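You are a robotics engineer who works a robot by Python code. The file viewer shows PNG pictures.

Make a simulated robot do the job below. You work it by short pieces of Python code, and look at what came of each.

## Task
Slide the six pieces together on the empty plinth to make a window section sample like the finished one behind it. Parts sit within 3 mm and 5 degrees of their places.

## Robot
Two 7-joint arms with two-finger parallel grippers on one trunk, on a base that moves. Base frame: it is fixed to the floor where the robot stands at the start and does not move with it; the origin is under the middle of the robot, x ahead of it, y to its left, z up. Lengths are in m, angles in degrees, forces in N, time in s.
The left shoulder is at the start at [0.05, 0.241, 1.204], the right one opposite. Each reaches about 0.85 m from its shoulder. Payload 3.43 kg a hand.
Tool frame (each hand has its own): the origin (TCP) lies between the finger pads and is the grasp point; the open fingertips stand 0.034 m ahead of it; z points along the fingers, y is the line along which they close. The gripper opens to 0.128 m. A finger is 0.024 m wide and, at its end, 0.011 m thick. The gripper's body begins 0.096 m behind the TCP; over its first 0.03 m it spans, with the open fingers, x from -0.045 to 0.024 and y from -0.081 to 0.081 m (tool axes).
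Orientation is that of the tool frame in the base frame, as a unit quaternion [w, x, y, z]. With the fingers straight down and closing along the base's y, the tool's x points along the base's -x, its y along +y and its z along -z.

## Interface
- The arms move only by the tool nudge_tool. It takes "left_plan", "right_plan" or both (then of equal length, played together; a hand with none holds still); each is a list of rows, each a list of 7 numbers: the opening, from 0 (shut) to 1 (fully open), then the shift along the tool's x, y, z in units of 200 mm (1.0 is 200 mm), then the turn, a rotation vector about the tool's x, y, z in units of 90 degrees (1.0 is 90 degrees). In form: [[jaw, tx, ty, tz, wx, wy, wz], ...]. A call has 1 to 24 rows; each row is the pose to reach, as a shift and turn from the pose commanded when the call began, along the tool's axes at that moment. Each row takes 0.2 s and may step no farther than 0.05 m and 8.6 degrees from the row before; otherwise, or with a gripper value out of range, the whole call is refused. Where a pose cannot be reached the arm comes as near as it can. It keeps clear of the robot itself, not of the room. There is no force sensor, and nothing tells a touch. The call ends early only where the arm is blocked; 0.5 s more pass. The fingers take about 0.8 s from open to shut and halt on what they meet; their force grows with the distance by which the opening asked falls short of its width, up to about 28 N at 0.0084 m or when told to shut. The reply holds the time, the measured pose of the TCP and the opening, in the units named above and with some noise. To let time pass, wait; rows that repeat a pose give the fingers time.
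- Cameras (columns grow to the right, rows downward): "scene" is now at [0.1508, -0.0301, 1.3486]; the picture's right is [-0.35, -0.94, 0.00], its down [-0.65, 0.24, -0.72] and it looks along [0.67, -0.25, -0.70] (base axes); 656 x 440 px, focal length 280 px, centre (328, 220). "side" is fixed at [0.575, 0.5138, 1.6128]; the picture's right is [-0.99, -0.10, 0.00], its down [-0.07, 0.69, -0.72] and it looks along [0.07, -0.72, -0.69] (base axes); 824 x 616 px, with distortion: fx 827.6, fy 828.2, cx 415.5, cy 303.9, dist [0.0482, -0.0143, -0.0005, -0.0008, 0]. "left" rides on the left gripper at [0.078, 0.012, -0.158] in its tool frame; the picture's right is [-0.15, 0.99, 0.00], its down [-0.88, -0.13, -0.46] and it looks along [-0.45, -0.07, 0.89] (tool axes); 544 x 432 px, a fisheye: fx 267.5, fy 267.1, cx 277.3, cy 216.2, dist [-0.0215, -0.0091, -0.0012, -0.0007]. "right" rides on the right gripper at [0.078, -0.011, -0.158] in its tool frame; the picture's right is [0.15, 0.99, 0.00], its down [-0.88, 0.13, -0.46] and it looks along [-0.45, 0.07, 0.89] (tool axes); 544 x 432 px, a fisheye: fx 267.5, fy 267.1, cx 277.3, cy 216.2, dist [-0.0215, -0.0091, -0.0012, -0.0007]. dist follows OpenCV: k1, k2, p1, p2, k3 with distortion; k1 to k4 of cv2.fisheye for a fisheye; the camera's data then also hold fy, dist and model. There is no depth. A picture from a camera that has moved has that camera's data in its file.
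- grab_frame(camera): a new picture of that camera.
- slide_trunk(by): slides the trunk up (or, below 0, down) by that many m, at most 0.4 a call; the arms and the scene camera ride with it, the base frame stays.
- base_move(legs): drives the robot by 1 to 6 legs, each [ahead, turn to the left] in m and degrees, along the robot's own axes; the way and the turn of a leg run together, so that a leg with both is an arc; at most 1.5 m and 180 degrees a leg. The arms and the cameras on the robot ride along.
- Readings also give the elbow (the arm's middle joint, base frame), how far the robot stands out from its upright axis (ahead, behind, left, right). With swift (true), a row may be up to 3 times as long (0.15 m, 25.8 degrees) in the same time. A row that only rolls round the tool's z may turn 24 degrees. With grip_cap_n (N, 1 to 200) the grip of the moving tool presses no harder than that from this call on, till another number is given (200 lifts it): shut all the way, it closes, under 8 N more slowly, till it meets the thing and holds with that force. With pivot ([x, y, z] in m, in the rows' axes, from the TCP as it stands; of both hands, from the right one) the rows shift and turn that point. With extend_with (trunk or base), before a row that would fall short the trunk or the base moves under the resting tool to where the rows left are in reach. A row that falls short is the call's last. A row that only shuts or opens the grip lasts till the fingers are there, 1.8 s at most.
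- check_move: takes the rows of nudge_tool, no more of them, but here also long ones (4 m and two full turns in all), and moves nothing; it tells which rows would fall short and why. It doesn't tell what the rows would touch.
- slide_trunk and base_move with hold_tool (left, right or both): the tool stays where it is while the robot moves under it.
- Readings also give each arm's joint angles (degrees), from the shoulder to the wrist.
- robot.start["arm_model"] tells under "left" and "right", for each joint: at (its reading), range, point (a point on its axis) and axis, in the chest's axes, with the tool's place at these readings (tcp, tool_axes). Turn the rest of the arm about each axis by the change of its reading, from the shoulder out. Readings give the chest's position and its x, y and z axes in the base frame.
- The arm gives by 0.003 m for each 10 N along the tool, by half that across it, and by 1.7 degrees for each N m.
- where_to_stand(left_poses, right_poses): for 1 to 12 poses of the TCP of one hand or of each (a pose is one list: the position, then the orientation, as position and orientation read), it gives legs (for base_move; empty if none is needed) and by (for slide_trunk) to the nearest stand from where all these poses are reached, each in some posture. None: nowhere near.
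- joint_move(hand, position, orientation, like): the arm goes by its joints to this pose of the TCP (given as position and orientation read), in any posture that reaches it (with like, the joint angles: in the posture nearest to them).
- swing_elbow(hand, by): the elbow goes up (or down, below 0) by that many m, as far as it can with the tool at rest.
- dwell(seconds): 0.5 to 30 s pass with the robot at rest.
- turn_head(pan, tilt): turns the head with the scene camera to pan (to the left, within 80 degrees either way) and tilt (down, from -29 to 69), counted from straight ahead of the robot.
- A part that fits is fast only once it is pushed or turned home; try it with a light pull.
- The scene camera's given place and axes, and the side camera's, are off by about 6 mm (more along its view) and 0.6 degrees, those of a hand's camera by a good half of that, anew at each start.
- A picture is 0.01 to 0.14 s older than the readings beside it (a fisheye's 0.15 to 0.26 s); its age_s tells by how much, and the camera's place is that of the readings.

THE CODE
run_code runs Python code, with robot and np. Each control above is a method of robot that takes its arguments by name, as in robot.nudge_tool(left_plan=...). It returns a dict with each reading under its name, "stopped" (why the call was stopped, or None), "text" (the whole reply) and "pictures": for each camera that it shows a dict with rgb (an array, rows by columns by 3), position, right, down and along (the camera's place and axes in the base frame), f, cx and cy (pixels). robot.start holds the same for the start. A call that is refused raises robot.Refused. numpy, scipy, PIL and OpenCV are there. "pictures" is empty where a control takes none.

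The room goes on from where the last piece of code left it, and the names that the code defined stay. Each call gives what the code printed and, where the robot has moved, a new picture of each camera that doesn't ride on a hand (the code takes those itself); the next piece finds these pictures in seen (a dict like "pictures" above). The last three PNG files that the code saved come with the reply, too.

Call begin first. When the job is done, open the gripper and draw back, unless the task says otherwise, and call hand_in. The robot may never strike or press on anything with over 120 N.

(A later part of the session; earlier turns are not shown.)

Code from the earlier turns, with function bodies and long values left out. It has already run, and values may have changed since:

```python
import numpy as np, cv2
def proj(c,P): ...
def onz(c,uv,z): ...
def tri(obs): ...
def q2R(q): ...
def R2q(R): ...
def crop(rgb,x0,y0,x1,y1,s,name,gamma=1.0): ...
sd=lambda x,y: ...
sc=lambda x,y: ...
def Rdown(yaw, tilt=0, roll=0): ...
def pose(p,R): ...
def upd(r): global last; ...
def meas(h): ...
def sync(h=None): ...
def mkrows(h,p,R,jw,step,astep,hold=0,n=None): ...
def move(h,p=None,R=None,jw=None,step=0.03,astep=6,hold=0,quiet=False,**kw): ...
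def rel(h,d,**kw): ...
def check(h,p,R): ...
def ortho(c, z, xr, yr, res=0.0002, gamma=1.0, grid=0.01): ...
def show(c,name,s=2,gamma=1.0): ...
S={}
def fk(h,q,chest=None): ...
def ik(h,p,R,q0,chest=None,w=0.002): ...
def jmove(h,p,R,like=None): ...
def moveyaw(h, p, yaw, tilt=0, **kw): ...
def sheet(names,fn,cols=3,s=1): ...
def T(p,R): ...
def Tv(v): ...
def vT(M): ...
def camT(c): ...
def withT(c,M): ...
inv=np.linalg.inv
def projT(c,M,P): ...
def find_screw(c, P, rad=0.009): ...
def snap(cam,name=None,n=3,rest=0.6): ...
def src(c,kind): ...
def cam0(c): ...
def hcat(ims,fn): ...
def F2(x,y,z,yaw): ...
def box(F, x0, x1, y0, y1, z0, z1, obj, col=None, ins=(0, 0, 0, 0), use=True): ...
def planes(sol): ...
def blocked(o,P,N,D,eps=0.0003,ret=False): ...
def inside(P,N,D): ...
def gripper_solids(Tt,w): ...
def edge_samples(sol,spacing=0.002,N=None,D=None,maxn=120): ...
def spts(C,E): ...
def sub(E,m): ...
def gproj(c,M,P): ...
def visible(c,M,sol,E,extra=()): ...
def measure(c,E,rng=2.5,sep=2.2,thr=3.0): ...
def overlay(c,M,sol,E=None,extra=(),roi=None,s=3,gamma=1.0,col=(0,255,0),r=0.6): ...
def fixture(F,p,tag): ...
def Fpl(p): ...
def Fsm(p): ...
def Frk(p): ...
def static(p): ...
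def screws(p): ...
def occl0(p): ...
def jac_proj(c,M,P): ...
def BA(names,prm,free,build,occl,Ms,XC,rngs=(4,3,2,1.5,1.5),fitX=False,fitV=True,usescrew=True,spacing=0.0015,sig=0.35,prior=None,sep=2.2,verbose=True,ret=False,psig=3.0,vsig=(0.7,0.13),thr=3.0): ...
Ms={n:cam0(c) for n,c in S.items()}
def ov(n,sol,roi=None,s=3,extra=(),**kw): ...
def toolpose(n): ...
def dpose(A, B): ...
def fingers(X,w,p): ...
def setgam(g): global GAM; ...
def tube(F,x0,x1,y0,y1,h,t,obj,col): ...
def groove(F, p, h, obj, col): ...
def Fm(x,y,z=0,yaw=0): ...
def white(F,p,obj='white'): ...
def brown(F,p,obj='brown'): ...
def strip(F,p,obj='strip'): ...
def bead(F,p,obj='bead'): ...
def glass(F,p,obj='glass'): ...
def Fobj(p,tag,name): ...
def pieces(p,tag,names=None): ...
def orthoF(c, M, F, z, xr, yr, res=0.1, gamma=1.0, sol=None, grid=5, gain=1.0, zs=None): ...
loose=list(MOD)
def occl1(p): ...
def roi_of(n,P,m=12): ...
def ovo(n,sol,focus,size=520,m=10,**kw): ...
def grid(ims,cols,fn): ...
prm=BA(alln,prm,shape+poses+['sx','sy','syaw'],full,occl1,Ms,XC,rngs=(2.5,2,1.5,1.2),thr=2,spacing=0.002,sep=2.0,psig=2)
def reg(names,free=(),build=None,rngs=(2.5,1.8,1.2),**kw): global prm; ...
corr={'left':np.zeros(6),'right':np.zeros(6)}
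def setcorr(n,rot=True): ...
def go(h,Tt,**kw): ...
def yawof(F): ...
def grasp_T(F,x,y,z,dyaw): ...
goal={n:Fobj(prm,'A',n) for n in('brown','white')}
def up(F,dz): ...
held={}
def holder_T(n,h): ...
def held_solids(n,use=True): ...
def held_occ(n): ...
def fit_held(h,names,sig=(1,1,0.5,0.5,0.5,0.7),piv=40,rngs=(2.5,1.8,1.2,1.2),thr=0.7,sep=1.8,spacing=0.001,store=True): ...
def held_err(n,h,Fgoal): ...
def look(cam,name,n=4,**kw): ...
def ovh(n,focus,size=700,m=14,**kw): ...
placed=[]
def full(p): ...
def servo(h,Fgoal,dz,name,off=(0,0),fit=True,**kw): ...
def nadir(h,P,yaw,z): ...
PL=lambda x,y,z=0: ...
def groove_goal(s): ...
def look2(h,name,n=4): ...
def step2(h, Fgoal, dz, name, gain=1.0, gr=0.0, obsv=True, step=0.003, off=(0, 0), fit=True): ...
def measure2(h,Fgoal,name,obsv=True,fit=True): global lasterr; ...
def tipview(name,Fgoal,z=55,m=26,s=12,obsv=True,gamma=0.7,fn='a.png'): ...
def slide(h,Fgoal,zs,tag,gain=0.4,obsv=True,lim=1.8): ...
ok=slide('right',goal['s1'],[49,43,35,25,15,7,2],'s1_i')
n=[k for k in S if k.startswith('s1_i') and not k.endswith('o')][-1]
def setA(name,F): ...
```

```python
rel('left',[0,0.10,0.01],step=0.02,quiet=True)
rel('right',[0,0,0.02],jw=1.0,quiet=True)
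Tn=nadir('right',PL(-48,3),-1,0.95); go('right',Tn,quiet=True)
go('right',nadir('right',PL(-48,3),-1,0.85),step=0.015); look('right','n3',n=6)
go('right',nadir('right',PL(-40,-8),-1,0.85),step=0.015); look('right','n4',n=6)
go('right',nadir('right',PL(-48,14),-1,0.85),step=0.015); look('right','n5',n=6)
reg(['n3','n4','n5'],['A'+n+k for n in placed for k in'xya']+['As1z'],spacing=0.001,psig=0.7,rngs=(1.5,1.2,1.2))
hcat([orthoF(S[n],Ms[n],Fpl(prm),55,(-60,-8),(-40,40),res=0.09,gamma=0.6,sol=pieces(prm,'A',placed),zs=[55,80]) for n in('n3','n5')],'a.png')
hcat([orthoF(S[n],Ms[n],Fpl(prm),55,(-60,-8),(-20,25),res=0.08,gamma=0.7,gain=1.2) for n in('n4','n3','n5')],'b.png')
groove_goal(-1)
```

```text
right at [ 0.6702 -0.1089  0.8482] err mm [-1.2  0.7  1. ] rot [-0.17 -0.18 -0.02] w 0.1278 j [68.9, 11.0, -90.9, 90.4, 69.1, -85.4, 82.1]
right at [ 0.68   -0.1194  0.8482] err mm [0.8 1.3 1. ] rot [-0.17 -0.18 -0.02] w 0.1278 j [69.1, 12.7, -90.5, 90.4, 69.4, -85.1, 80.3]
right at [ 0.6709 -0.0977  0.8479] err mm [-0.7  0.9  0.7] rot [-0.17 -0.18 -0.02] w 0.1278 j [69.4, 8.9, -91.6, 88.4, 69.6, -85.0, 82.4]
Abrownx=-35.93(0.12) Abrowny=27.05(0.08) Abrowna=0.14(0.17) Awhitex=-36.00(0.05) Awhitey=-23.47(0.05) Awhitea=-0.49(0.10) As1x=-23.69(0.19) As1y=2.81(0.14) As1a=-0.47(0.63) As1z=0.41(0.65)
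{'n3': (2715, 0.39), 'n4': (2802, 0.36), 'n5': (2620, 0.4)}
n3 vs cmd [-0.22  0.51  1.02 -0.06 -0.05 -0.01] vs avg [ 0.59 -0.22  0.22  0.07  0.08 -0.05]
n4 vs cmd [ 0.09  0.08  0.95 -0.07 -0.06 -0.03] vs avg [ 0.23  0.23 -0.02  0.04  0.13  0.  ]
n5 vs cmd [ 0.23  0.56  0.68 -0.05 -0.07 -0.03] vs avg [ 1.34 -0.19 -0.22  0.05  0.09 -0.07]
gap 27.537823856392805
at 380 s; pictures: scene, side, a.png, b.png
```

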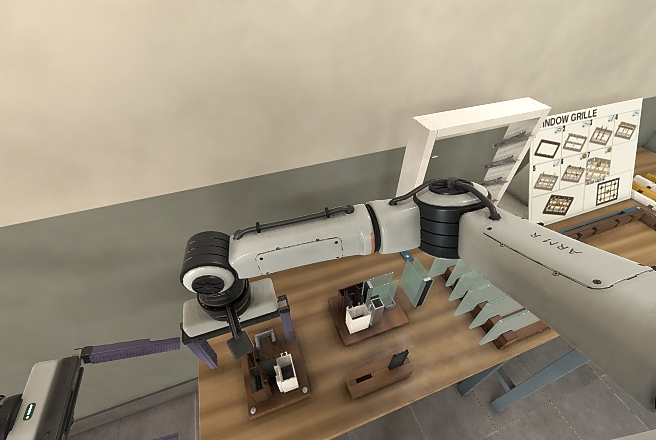

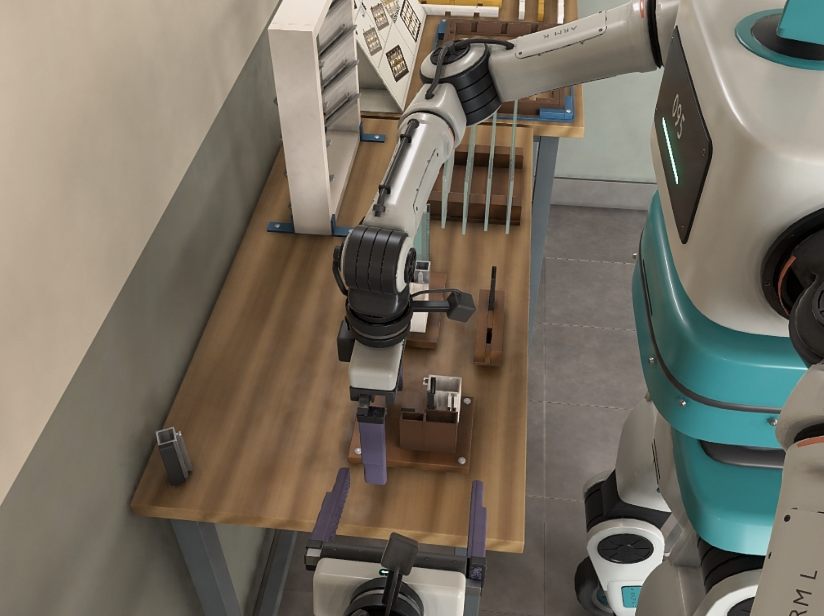

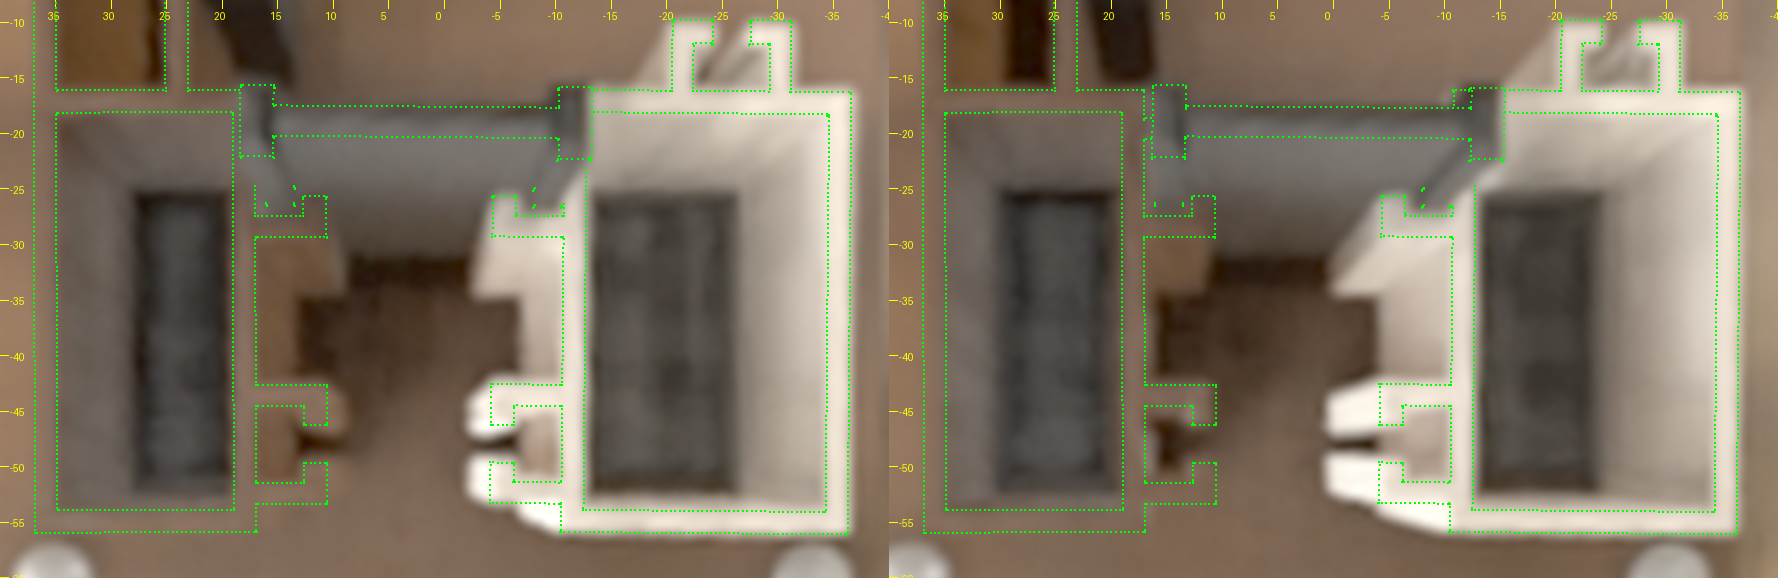

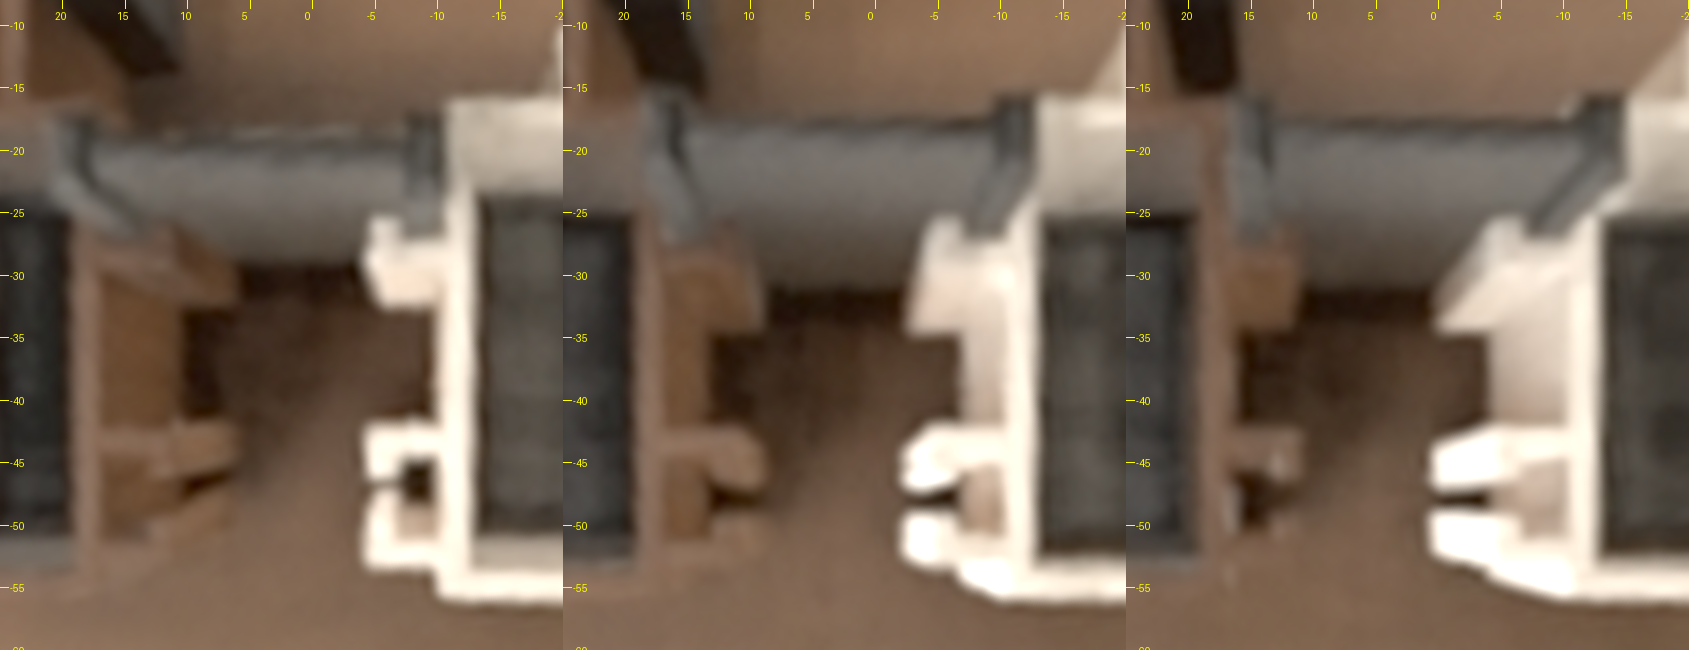

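```python
rel('right',[0,0,0.11],step=0.02,quiet=True)
move('right',jw=0.33,hold=2,quiet=True)
Fs=Fobj(prm,'L','s2'); Tg=grasp_T(Fs,0,0,prm['sH']+14,0)
corr['right']=np.array([1.0,0.3,0.4,0.1,-0.1,0.15])
go('right',T(np.array([0.57,-0.25,0.96]),Tg[:3,:3]),quiet=True)
go('right',up(Tg,70)); print(last['right_width'])
go('right',up(Tg,26),step=0.008); look('right','s2_p0'); reg(['s2_p0'],['Ls2y'],verbose=True,sep=1.5,psig=0.5)
Fs=Fobj(prm,'L','s2'); Tg=grasp_T(Fs,0,0,prm['sH']+14,0); print(np.round(dpose(toolpose('s2_p0'),Tg),2))
corr['right']=0.5*corr['right']+0.5*dpose(toolpose('s2_p0'),src(S['s2_p0'],'cmd'))
go('right',Tg,step=0.006); look('right','s2_p1'); reg(['s2_p1'],verbose=False); print(np.round(dpose(toolpose('s2_p1'),Tg),2))
ov('s2_p1',full(prm),(200,120,360,260),6,gamma=0.7).save('a.png')
```

```text
right at [ 0.5509 -0.337   0.9518] err mm [0.3 0.6 2. ] rot [-0.01 -0.1   0.03] w 0.0421 j [71.8, 62.5, -80.9, 141.5, 79.2, -92.0, 79.2]
0.0421
right at [ 0.5506 -0.3372  0.9071] err mm [-0.   0.4  1.3] rot [-0.13  0.02  0.03] w 0.0421 j [67.8, 62.0, -87.1, 139.2, 70.5, -87.1, 78.6]
Ls2y=-337.88(0.18)
{'s2_p0': (1322, 0.39)}
s2_p0 vs cmd [ 0.92 -0.17  1.12  0.01 -0.17  0.14] vs avg [ 0.38  0.74 -0.75  0.1  -0.18  0.1 ]
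[-0.08  0.12 26.72 -0.09 -0.07 -0.01]
right at [ 0.5516 -0.3383  0.8793] err mm [ 0.9 -0.4 -0.2] rot [-0.06  0.1  -0.08] w 0.0421 j [64.2, 61.3, -89.3, 137.1, 65.5, -84.5, 78.1]
s2_p1 vs cmd [ 1.06  0.22  0.59  0.01 -0.15  0.14] vs avg [ 0.06  0.34 -0.47 -0.03 -0.11  0.16]
[ 0.1   0.15 -0.17 -0.04 -0.02 -0.01]
at 394 s; pictures: scene, side, a.png
```

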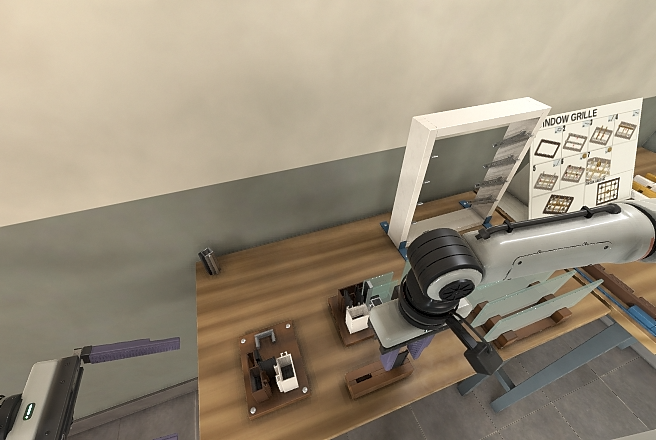

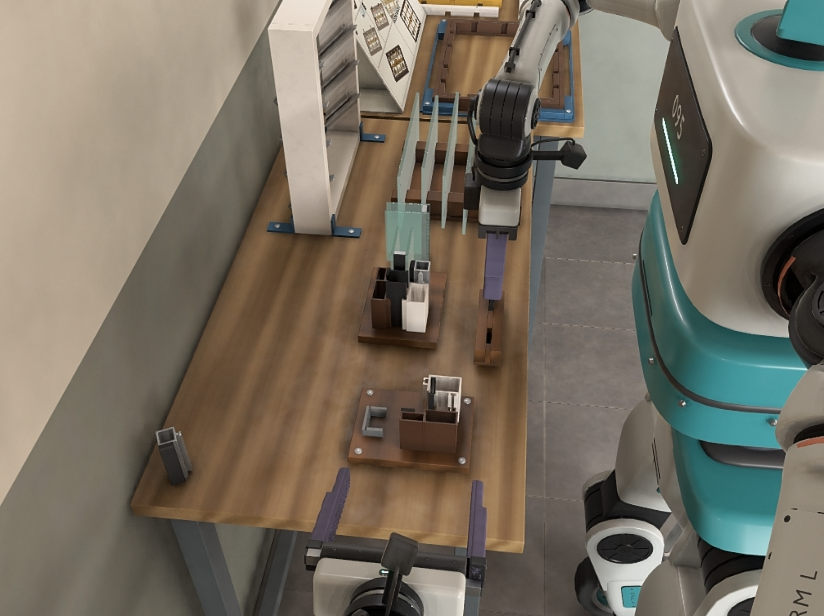

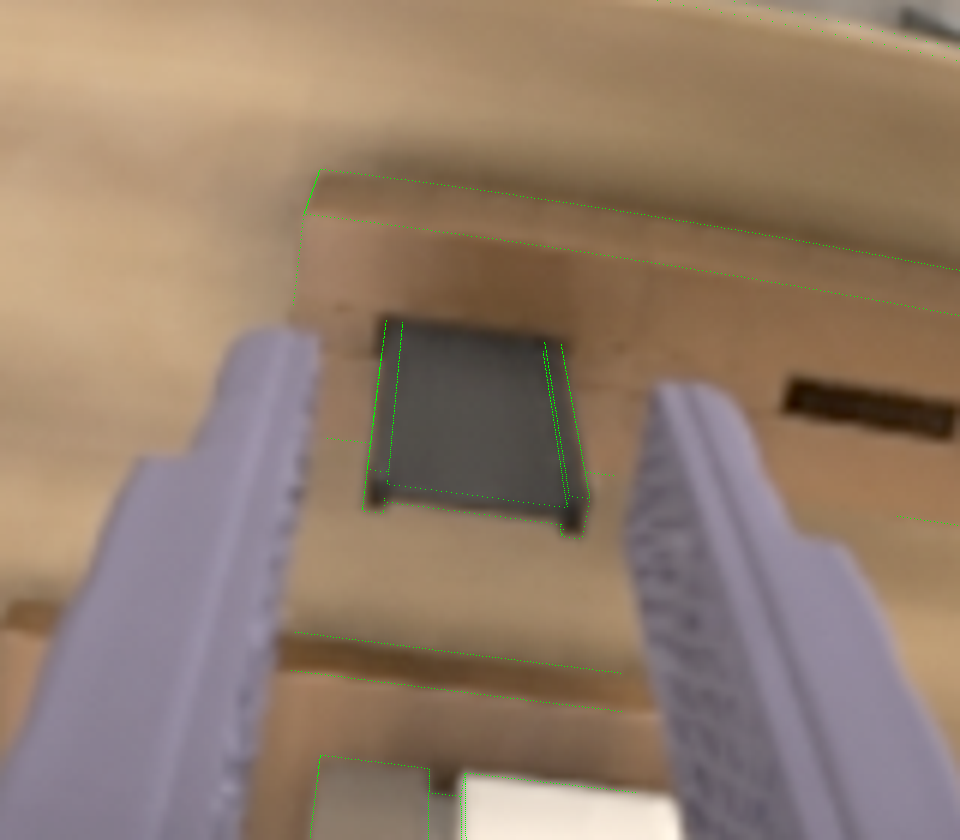

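```python
move('right',jw=0.0,hold=4,grip_cap_n=12); print('width',last['right_width'])
loose.remove('s2'); held['right']=('s2',inv(toolpose('s2_p1'))@Fs)
rel('right',[0,0,0.03],step=0.004,quiet=True); rel('right',[0,0,0.08],step=0.015,quiet=True); look('right','s2_up'); Ms['s2_up']=cam0(S['s2_up'])
goal['s2']=groove_goal(-1); print(yawof(goal['s2']))
corr['right']=np.array([0.4,-0.2,0.0,-0.1,0,0.3])
go('right',up(goal['s2'],103)@inv(held['right'][1]),step=0.02)
go('right',up(goal['s2'],72)@inv(held['right'][1]),step=0.008)
move('left',[0.606,0.03,0.88],step=0.02,quiet=True); move('left',[0.606,-0.05,0.878],step=0.015)
look2('right','s2_h1')
fit_held('right',['s2_up','s2_h1','s2_h1o'],sig=(0.7,0.7,0.7,0.5,0.7,1.0),piv=70,rngs=(2,1.5,1.2),sep=1.3)
lasterr=held_err('s2_h1','right',goal['s2']); print(lasterr)
step2('right',goal['s2'],64,'s2_h2',gr=0.7,gain=0.8)
step2('right',goal['s2'],60,'s2_h3',gain=0.5,gr=0.3)
tipview('s2_h3',goal['s2'])
```

```text
right at [ 0.5512 -0.3389  0.881 ] err mm [ 0.5 -1.   1.5] rot [ 0.05 -0.02 -0.08] w 0.0264 j [64.3, 61.3, -89.2, 137.0, 65.6, -84.5, 78.0]
width 0.0264
gap 27.537823856392805
-0.9445956336455561
right at [ 0.5936 -0.1222  0.9909] err mm [ 0.4 -0.7  0.9] rot [0.05 0.01 0.23] w 0.0264 j [81.5, 14.4, -82.6, 113.8, 84.5, -98.0, 99.7]
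right at [ 0.5931 -0.1228  0.9596] err mm [-0.1 -1.3  0.6] rot [0.05 0.13 0.34] w 0.0264 j [78.5, 14.9, -85.6, 113.7, 80.3, -95.6, 99.1]
left at [ 0.6052 -0.0511  0.8801] err mm [-0.8 -1.1  2.1] rot [-0.01 -0.09 -0.12] w 0.128 j [51.3, 58.5, -94.3, 105.3, -25.0, 33.2, -112.6]
s2_h1 vs cmd [ 0.12 -0.91 -1.06  0.21 -0.09  0.39] vs avg [ 0.76  0.28 -1.89  0.09 -0.15  0.01]
s2_h1o vs cmd [ 1.73 -0.85  1.63 -0.09 -0.09 -0.12] vs avg [-0.2   0.3   0.91 -0.08  0.07 -0.01]
held s2 d [ 0.42  0.46  1.05 -0.3   0.98  0.96] sd [0.13 0.22 0.3  0.23 0.15 0.25] [('s2_up', 161, 0.3), ('s2_h1', 163, 0.23), ('s2_h1o', 224, 0.27)]
[-0.9026 -0.1214 71.9976  0.0143  0.8906  1.0447]
s2_h2 vs cmd [ 0.77 -0.13 -0.62 -0.09 -0.25  0.05] vs avg [ 0.61 -0.67 -1.75  0.11 -0.09 -0.04]
s2_h2o vs cmd [ 1.72 -0.81  1.55 -0.09 -0.08 -0.12] vs avg [-0.1   0.24  0.84 -0.08  0.07 -0.  ]
held s2 d [-0.02 -0.    0.07 -0.01  0.11  0.02] sd [0.1  0.11 0.22 0.09 0.13 0.15] [('s2_h2', 191, 0.29), ('s2_h2o', 92, 0.36)]
>> s2_h2 [ 0.56  0.28 64.51 -0.3   0.22 -0.  ] w 0.0264
s2_h3 vs cmd [ 1.08  0.16 -0.82 -0.17 -0.23  0.04] vs avg [ 1.47 -0.24 -0.61  0.11 -0.18  0.01]
s2_h3o vs cmd [ 1.67 -0.81  1.58 -0.09 -0.1  -0.11] vs avg [-0.16  0.24  0.87 -0.11  0.1  -0.08]
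held s2 d [0.   0.05 0.14 0.02 0.06 0.02] sd [0.1  0.11 0.23 0.09 0.12 0.15] [('s2_h3', 184, 0.26), ('s2_h3o', 90, 0.32)]
>> s2_h3 [ 0.49  0.38 59.94 -0.27  0.23  0.01] w 0.0264
at 411 s; pictures: scene, side, a.png
```

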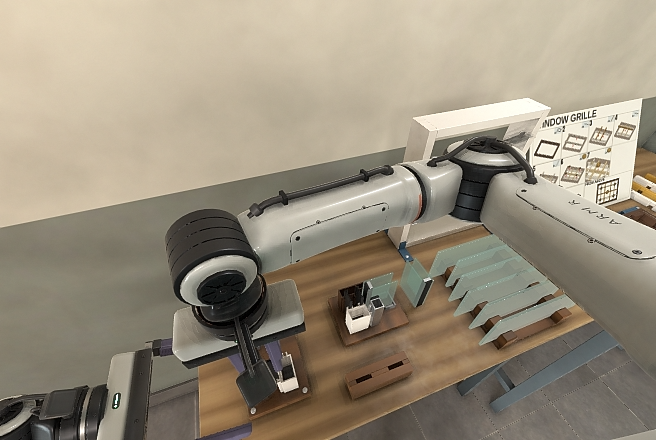

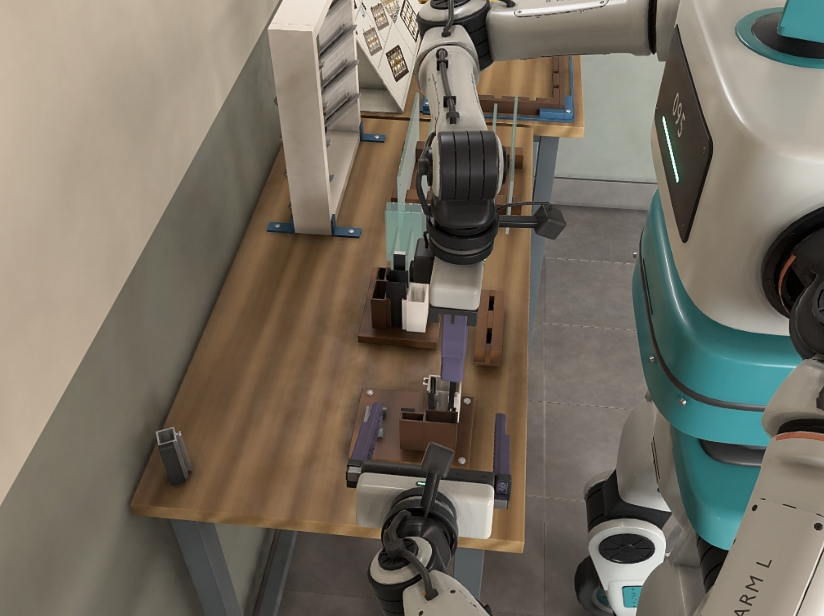

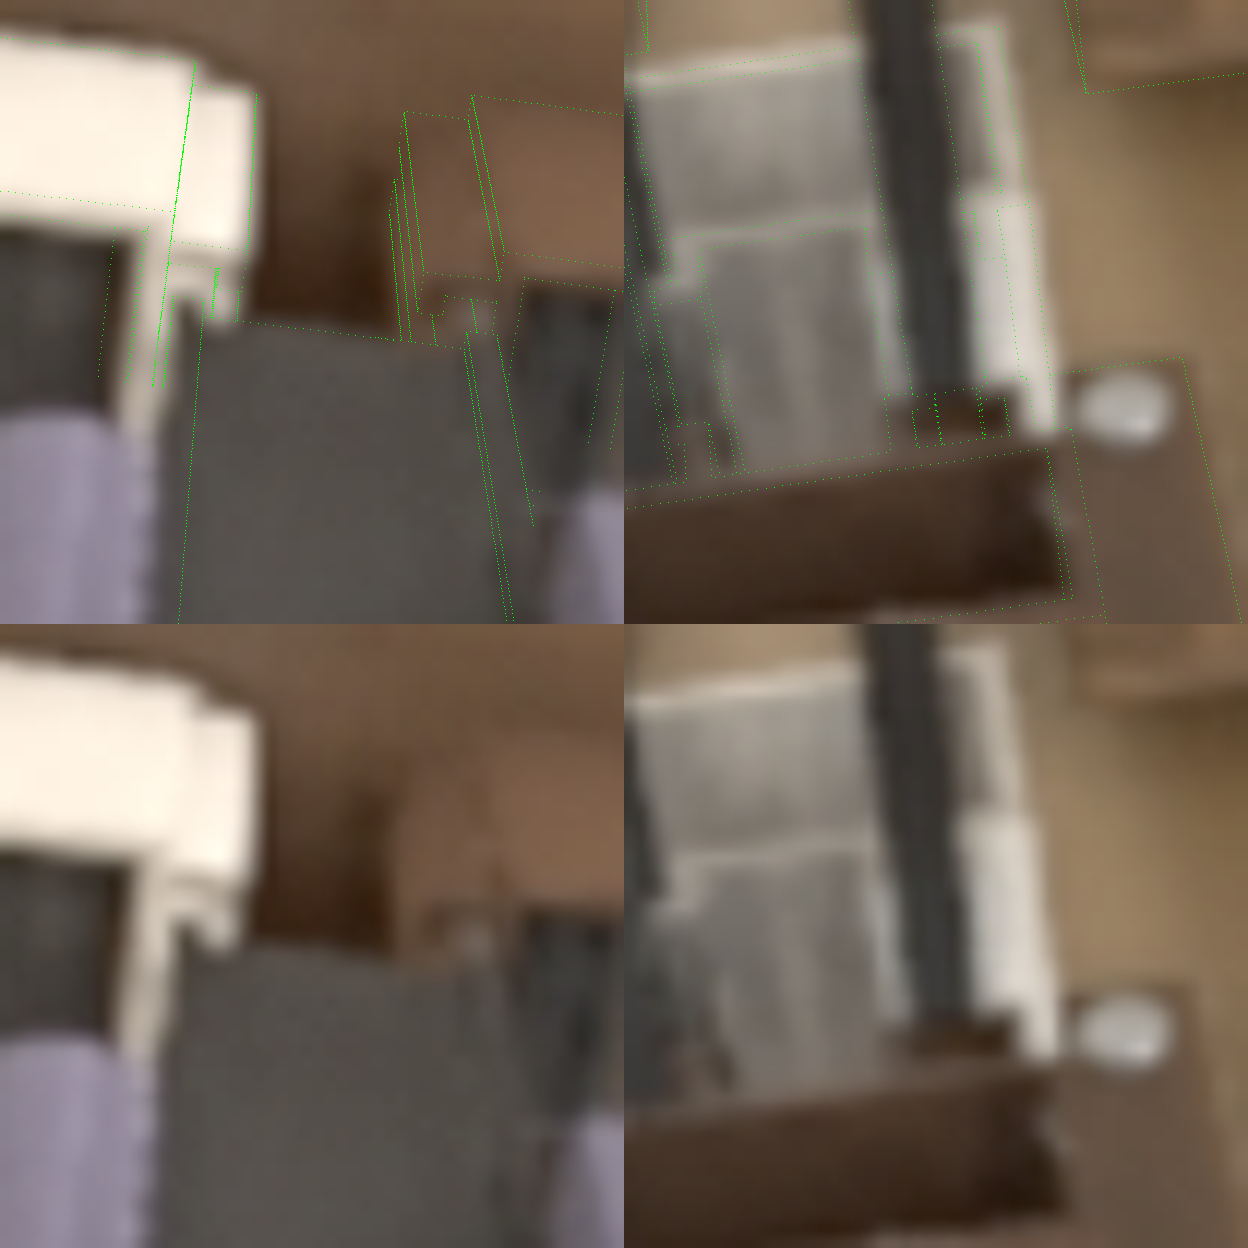

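```python
step2('right',goal['s2'],58,'s2_h4',gain=0.7)
step2('right',goal['s2'],56.5,'s2_h5',gain=0.4)
if np.abs(lasterr[:2]).max()<0.7:
    step2('right',goal['s2'],53,'s2_h6',gain=0.4,step=0.001); tipview('s2_h6',goal['s2'])
else: tipview('s2_h5',goal['s2'])
```

```text
s2_h4 vs cmd [ 1.16 -0.39 -0.45 -0.2  -0.23  0.02] vs avg [ 0.63  0.46 -1.11  0.05 -0.13  0.  ]
s2_h4o vs cmd [ 1.69 -0.81  1.47 -0.12 -0.1  -0.12] vs avg [-0.13  0.24  0.76 -0.06  0.07 -0.06]
held s2 d [0.01 0.02 0.12 0.01 0.   0.01] sd [0.1  0.11 0.24 0.09 0.13 0.15] [('s2_h4', 160, 0.33), ('s2_h4o', 84, 0.35)]
>> s2_h4 [ 0.25 -0.45 58.48 -0.29  0.23 -0.  ] w 0.0264
s2_h5 vs cmd [ 0.79  0.5  -0.24 -0.15 -0.18  0.04] vs avg [ 0.38 -0.36 -1.31  0.11 -0.08  0.03]
s2_h5o vs cmd [ 1.65 -0.72  1.53 -0.12 -0.1  -0.11] vs avg [-0.17  0.32  0.82 -0.06  0.06 -0.05]
held s2 d [-0.06 -0.01  0.04 -0.    0.07  0.03] sd [0.1  0.11 0.24 0.09 0.13 0.15] [('s2_h5', 158, 0.25), ('s2_h5o', 82, 0.48)]
>> s2_h5 [-0.46  0.66 56.76 -0.25  0.36  0.04] w 0.0264
s2_h6 vs cmd [ 0.64  0.69 -1.16 -0.19 -0.17  0.02] vs avg [ 0.18  0.45 -1.33  0.07 -0.05 -0.01]
s2_h6o vs cmd [ 1.73 -0.82  1.47 -0.13 -0.09 -0.12] vs avg [-0.1   0.22  0.76 -0.07  0.08 -0.06]
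held s2 d [-0.1   0.04 -0.17  0.02 -0.05 -0.  ] sd [0.11 0.11 0.28 0.09 0.15 0.15] [('s2_h6', 173, 0.26), ('s2_h6o', 73, 0.45)]
>> s2_h6 [-0.48  0.59 51.9  -0.27  0.31  0.02] w 0.0264
at 415 s; pictures: scene, side, a.png
```

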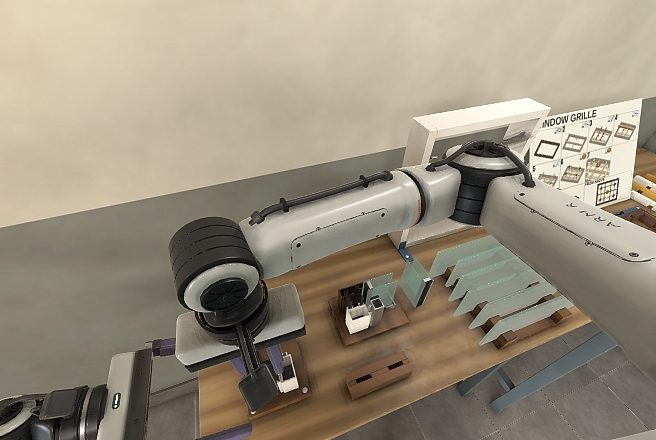

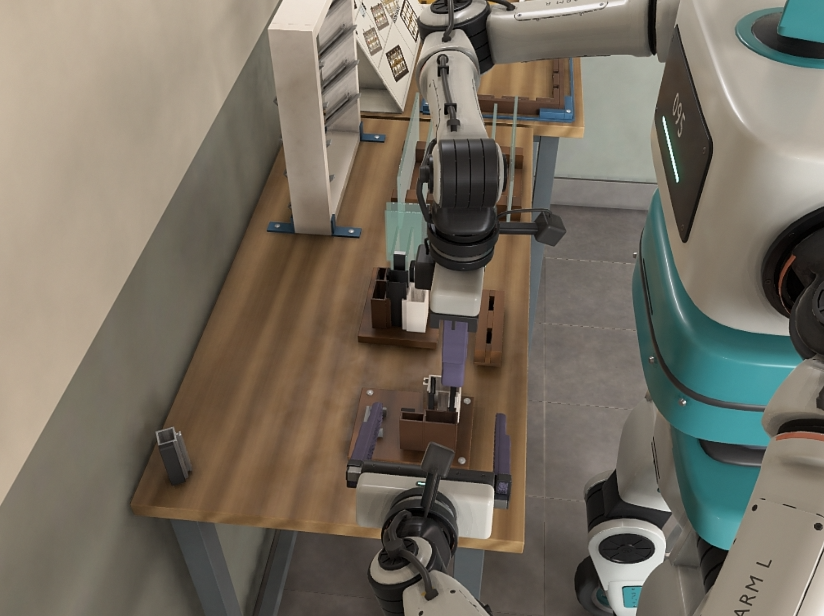

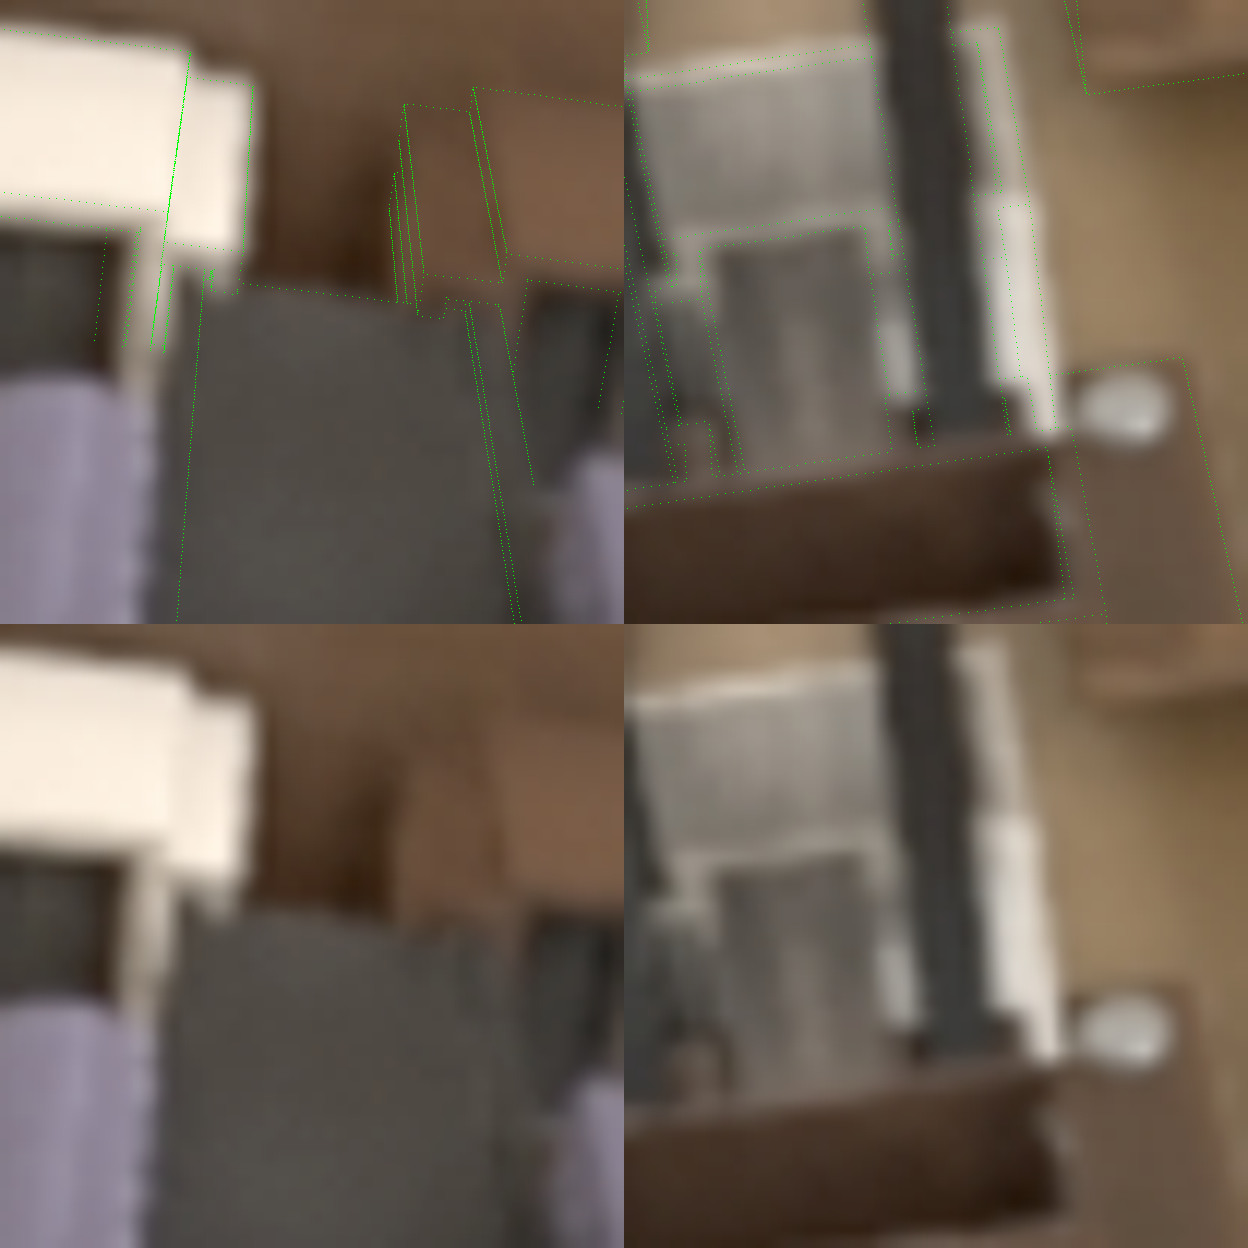

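```python
import warnings; warnings.filterwarnings('ignore')
import io,contextlib
def quietly(f,*a,**k):
    b=io.StringIO()
    with contextlib.redirect_stdout(b): r=f(*a,**k)
    print('\n'.join(l for l in b.getvalue().split('\n') if l.startswith(('>>','LAG','STOP')) or ('vs cmd' in l and 'o vs' not in l))); return r
ok=quietly(slide,'right',goal['s2'],[48,42,34,25,15,7,2.5],'s2_i',gain=0.5); print(ok)
n=[k for k in S if k.startswith('s2_i') and not k.endswith('o')][-1]
hcat([ovh(n,['Abrown','Awhite'],size=750,gamma=0.7,m=30),ovh(n+'o',['Abrown','Awhite'],size=750,gamma=0.7,m=30)],'a.png')
```

```text
s2_i0 vs cmd [ 0.16  0.39 -1.67  0.15 -0.32  0.03] vs avg [ 0.91 -0.06 -1.23 -0.05 -0.11 -0.02]
>> s2_i0 [-0.52  0.62 47.55  0.17  0.12  0.03] w 0.0264
s2_i1 vs cmd [ 0.57  0.66 -0.36  0.24 -0.28  0.05] vs avg [ 1.5  -0.19 -0.98 -0.01 -0.13  0.03]
>> s2_i1 [-0.06  0.65 43.32  0.19  0.21  0.05] w 0.0264
s2_i2 vs cmd [ 0.41  0.65 -0.32  0.28 -0.14  0.05] vs avg [ 0.37  0.58 -1.57  0.06 -0.06  0.01]
>> s2_i2 [-0.54  0.48 34.01  0.2   0.34  0.04] w 0.0264
s2_i3 vs cmd [ 0.6   0.45 -1.07  0.26 -0.11  0.03] vs avg [ 0.78 -0.4  -1.43 -0.03 -0.11 -0.03]
>> s2_i3 [-0.3   0.08 24.23  0.13  0.33  0.02] w 0.0264
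s2_i4 vs cmd [ 0.57  0.48 -0.56  0.31  0.01  0.06] vs avg [ 0.43  0.57 -0.98 -0.02 -0.09 -0.04]
>> s2_i4 [-0.34  0.2  15.51  0.15  0.33  0.04] w 0.0264
s2_i5 vs cmd [ 0.41  1.12 -0.26  0.16 -0.16  0.04] vs avg [ 0.01  0.33 -1.16 -0.1   0.01 -0.01]
>> s2_i5 [-0.06  0.52  7.31 -0.04  0.06  0.01] w 0.0264
s2_i6 vs cmd [ 0.45  1.24 -0.12  0.1  -0.12  0.05] vs avg [ 0.85  0.25 -1.52  0.03 -0.03 -0.06]
>> s2_i6 [-0.03  0.34  2.62 -0.08  0.06  0.01] w 0.0264
True
at 426 s; pictures: scene, side, a.png
```

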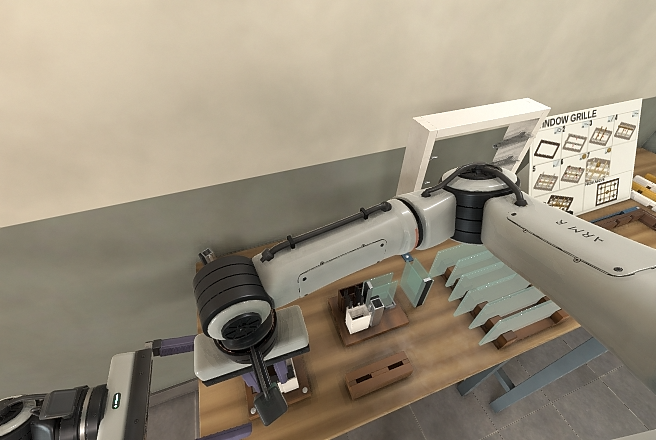

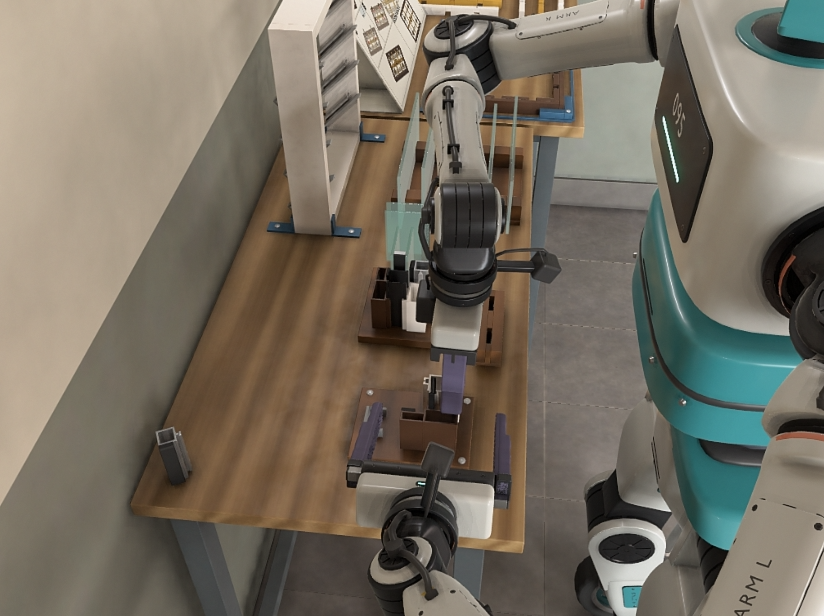

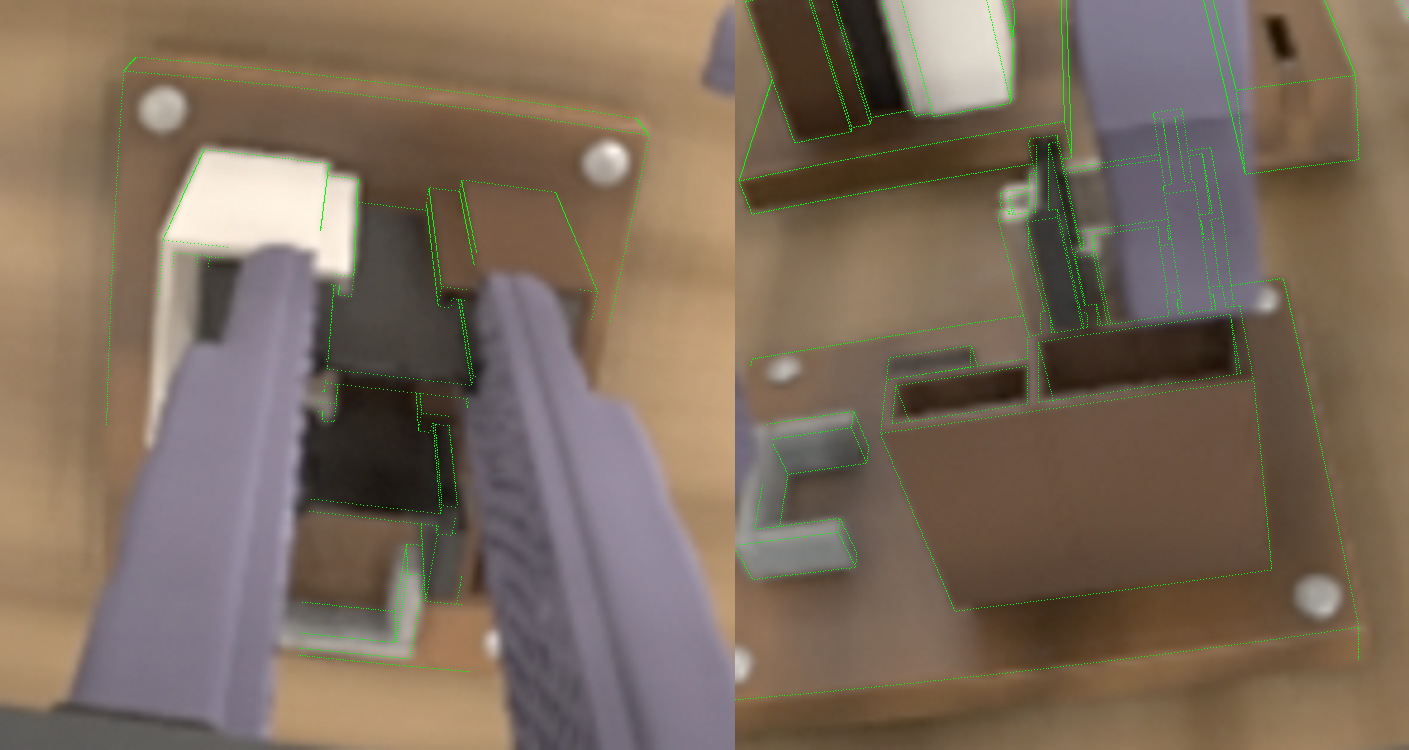

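```python
rel('right',[0,0,-0.004],step=0.001,quiet=True); quietly(measure2,'right',goal['s2'],'s2_j0',obsv=False)
rel('right',[0,0,0.001],step=0.001,quiet=True)
move('right',jw=0.3,hold=2,quiet=True); held.pop('right')
setA('s2',goal['s2']); prm['As2z']=0; placed.append('s2')
rel('right',[0,0,0.075],step=0.01,quiet=True); move('right',jw=0.6,hold=1,quiet=True)
look('right','s2_done',n=5); look('left','s2_doneo',n=5,rest=0)
reg(['s2_done','s2_doneo'],['A'+n+k for n in placed for k in'xya']+['As1z','As2z'],spacing=0.001,psig=0.7,rngs=(1.5,1.2,1.2))
hcat([ovh(n,['Abrown','Awhite','As1'],size=750,gamma=0.7,m=10) for n in('s2_done','s2_doneo')],'a.png')
rel('left',[0.03,0.10,0.02],step=0.02,quiet=True)
move('right',[0.65,-0.30,0.99],quiet=True)
move('right',[0.70,-0.45,0.99],Rdown(0.9)); look('right','g_v0')
move('right',[0.68,-0.46,0.96]); look('right','g_v1')
reg(['g_v0','g_v1','rd13','gl0'],['Lglassx','Lglassy','Lglassa'])
Z=F2(0,0,prm['tz']/1e3,0)
ov('g_v1',full(prm),(100,30,420,290),4).save('b.png')
hcat([orthoF(S[n],Ms[n],Z,115,(560,740),(-560,-430),res=0.25,grid=10) for n in('gl0','g_v0','g_v1')],'c.png'); print([Ms[n][:3,3] for n in('gl0','g_v0','g_v1')])
```

```text
s2_j0 vs cmd [ 0.74  1.    3.13  0.28 -0.24  0.08] vs avg [ 0.77  0.24 -1.7  -0.03 -0.05 -0.05]
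>> s2_j0 [ 0.47  0.43  1.87  0.1  -0.08  0.04] w 0.0264
Abrownx=-35.75(0.23) Abrowny=26.97(0.42) Abrowna=0.21(0.57) Awhitex=-35.95(0.13) Awhitey=-24.12(0.17) Awhitea=-0.58(0.43) As1x=-23.64(0.41) As1y=2.37(0.16) As1a=-0.42(0.67) As2x=-47.79(0.62) As2y=2.56(0.15) As2a=0.04(0.67) As1z=0.45(0.65) As2z=0.03(0.69)
{'s2_done': (2314, 0.34), 's2_doneo': (2010, 0.52)}
s2_done vs cmd [-0.46  0.27 -0.71  0.01  0.04  0.17] vs avg [ 0.52  0.58 -1.14  0.07 -0.1   0.03]
s2_doneo vs cmd [ 1.75 -0.59  1.83 -0.05 -0.02 -0.15] vs avg [-0.12  0.36 -0.02 -0.08  0.16  0.  ]
right at [ 0.7006 -0.4515  0.9893] err mm [ 0.6 -1.5 -0.7] rot [ 0.35 -0.23  0.02] w 0.0764 j [79.9, 65.6, -78.1, 107.5, 86.9, -93.5, 40.6]
right at [ 0.6807 -0.4598  0.9599] err mm [ 0.7  0.2 -0.1] rot [ 0.   -0.34 -0.1 ] w 0.0764 j [75.9, 69.5, -79.4, 111.5, 84.3, -89.1, 41.0]
Lglassx=681.65(0.09) Lglassy=-459.63(0.10) Lglassa=0.42(0.14)
{'g_v0': (1573, 0.3), 'g_v1': (1513, 0.31), 'rd13': (1691, 0.37), 'gl0': (981, 0.31)}
g_v0 vs cmd [-0.06  0.29 -0.84 -0.01 -0.26 -0.11] vs avg [-0.1   1.79 -0.02 -0.01  0.03 -0.05]
g_v1 vs cmd [ 0.31  1.48 -0.58  0.03 -0.28 -0.11] vs avg [-0.05  1.29 -0.81 -0.02  0.01 -0.03]
rd13 vs cmd [ 0.47  0.65 -0.42  0.01  0.04 -0.11] vs avg [ 0.07  0.48 -0.05 -0.09  0.1  -0.  ]
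gl0 vs cmd [-0.36  1.77  1.21 -0.25 -0.21  0.14] vs avg [ 0.61  1.6   0.12 -0.15 -0.18 -0.05]
[array([ 0.6885, -0.4611,  1.1309]), array([ 0.6208, -0.465 ,  1.1481]), array([ 0.6011, -0.474 ,  1.1183])]
at 440 s; pictures: scene, side, a.png, b.png, c.png
```

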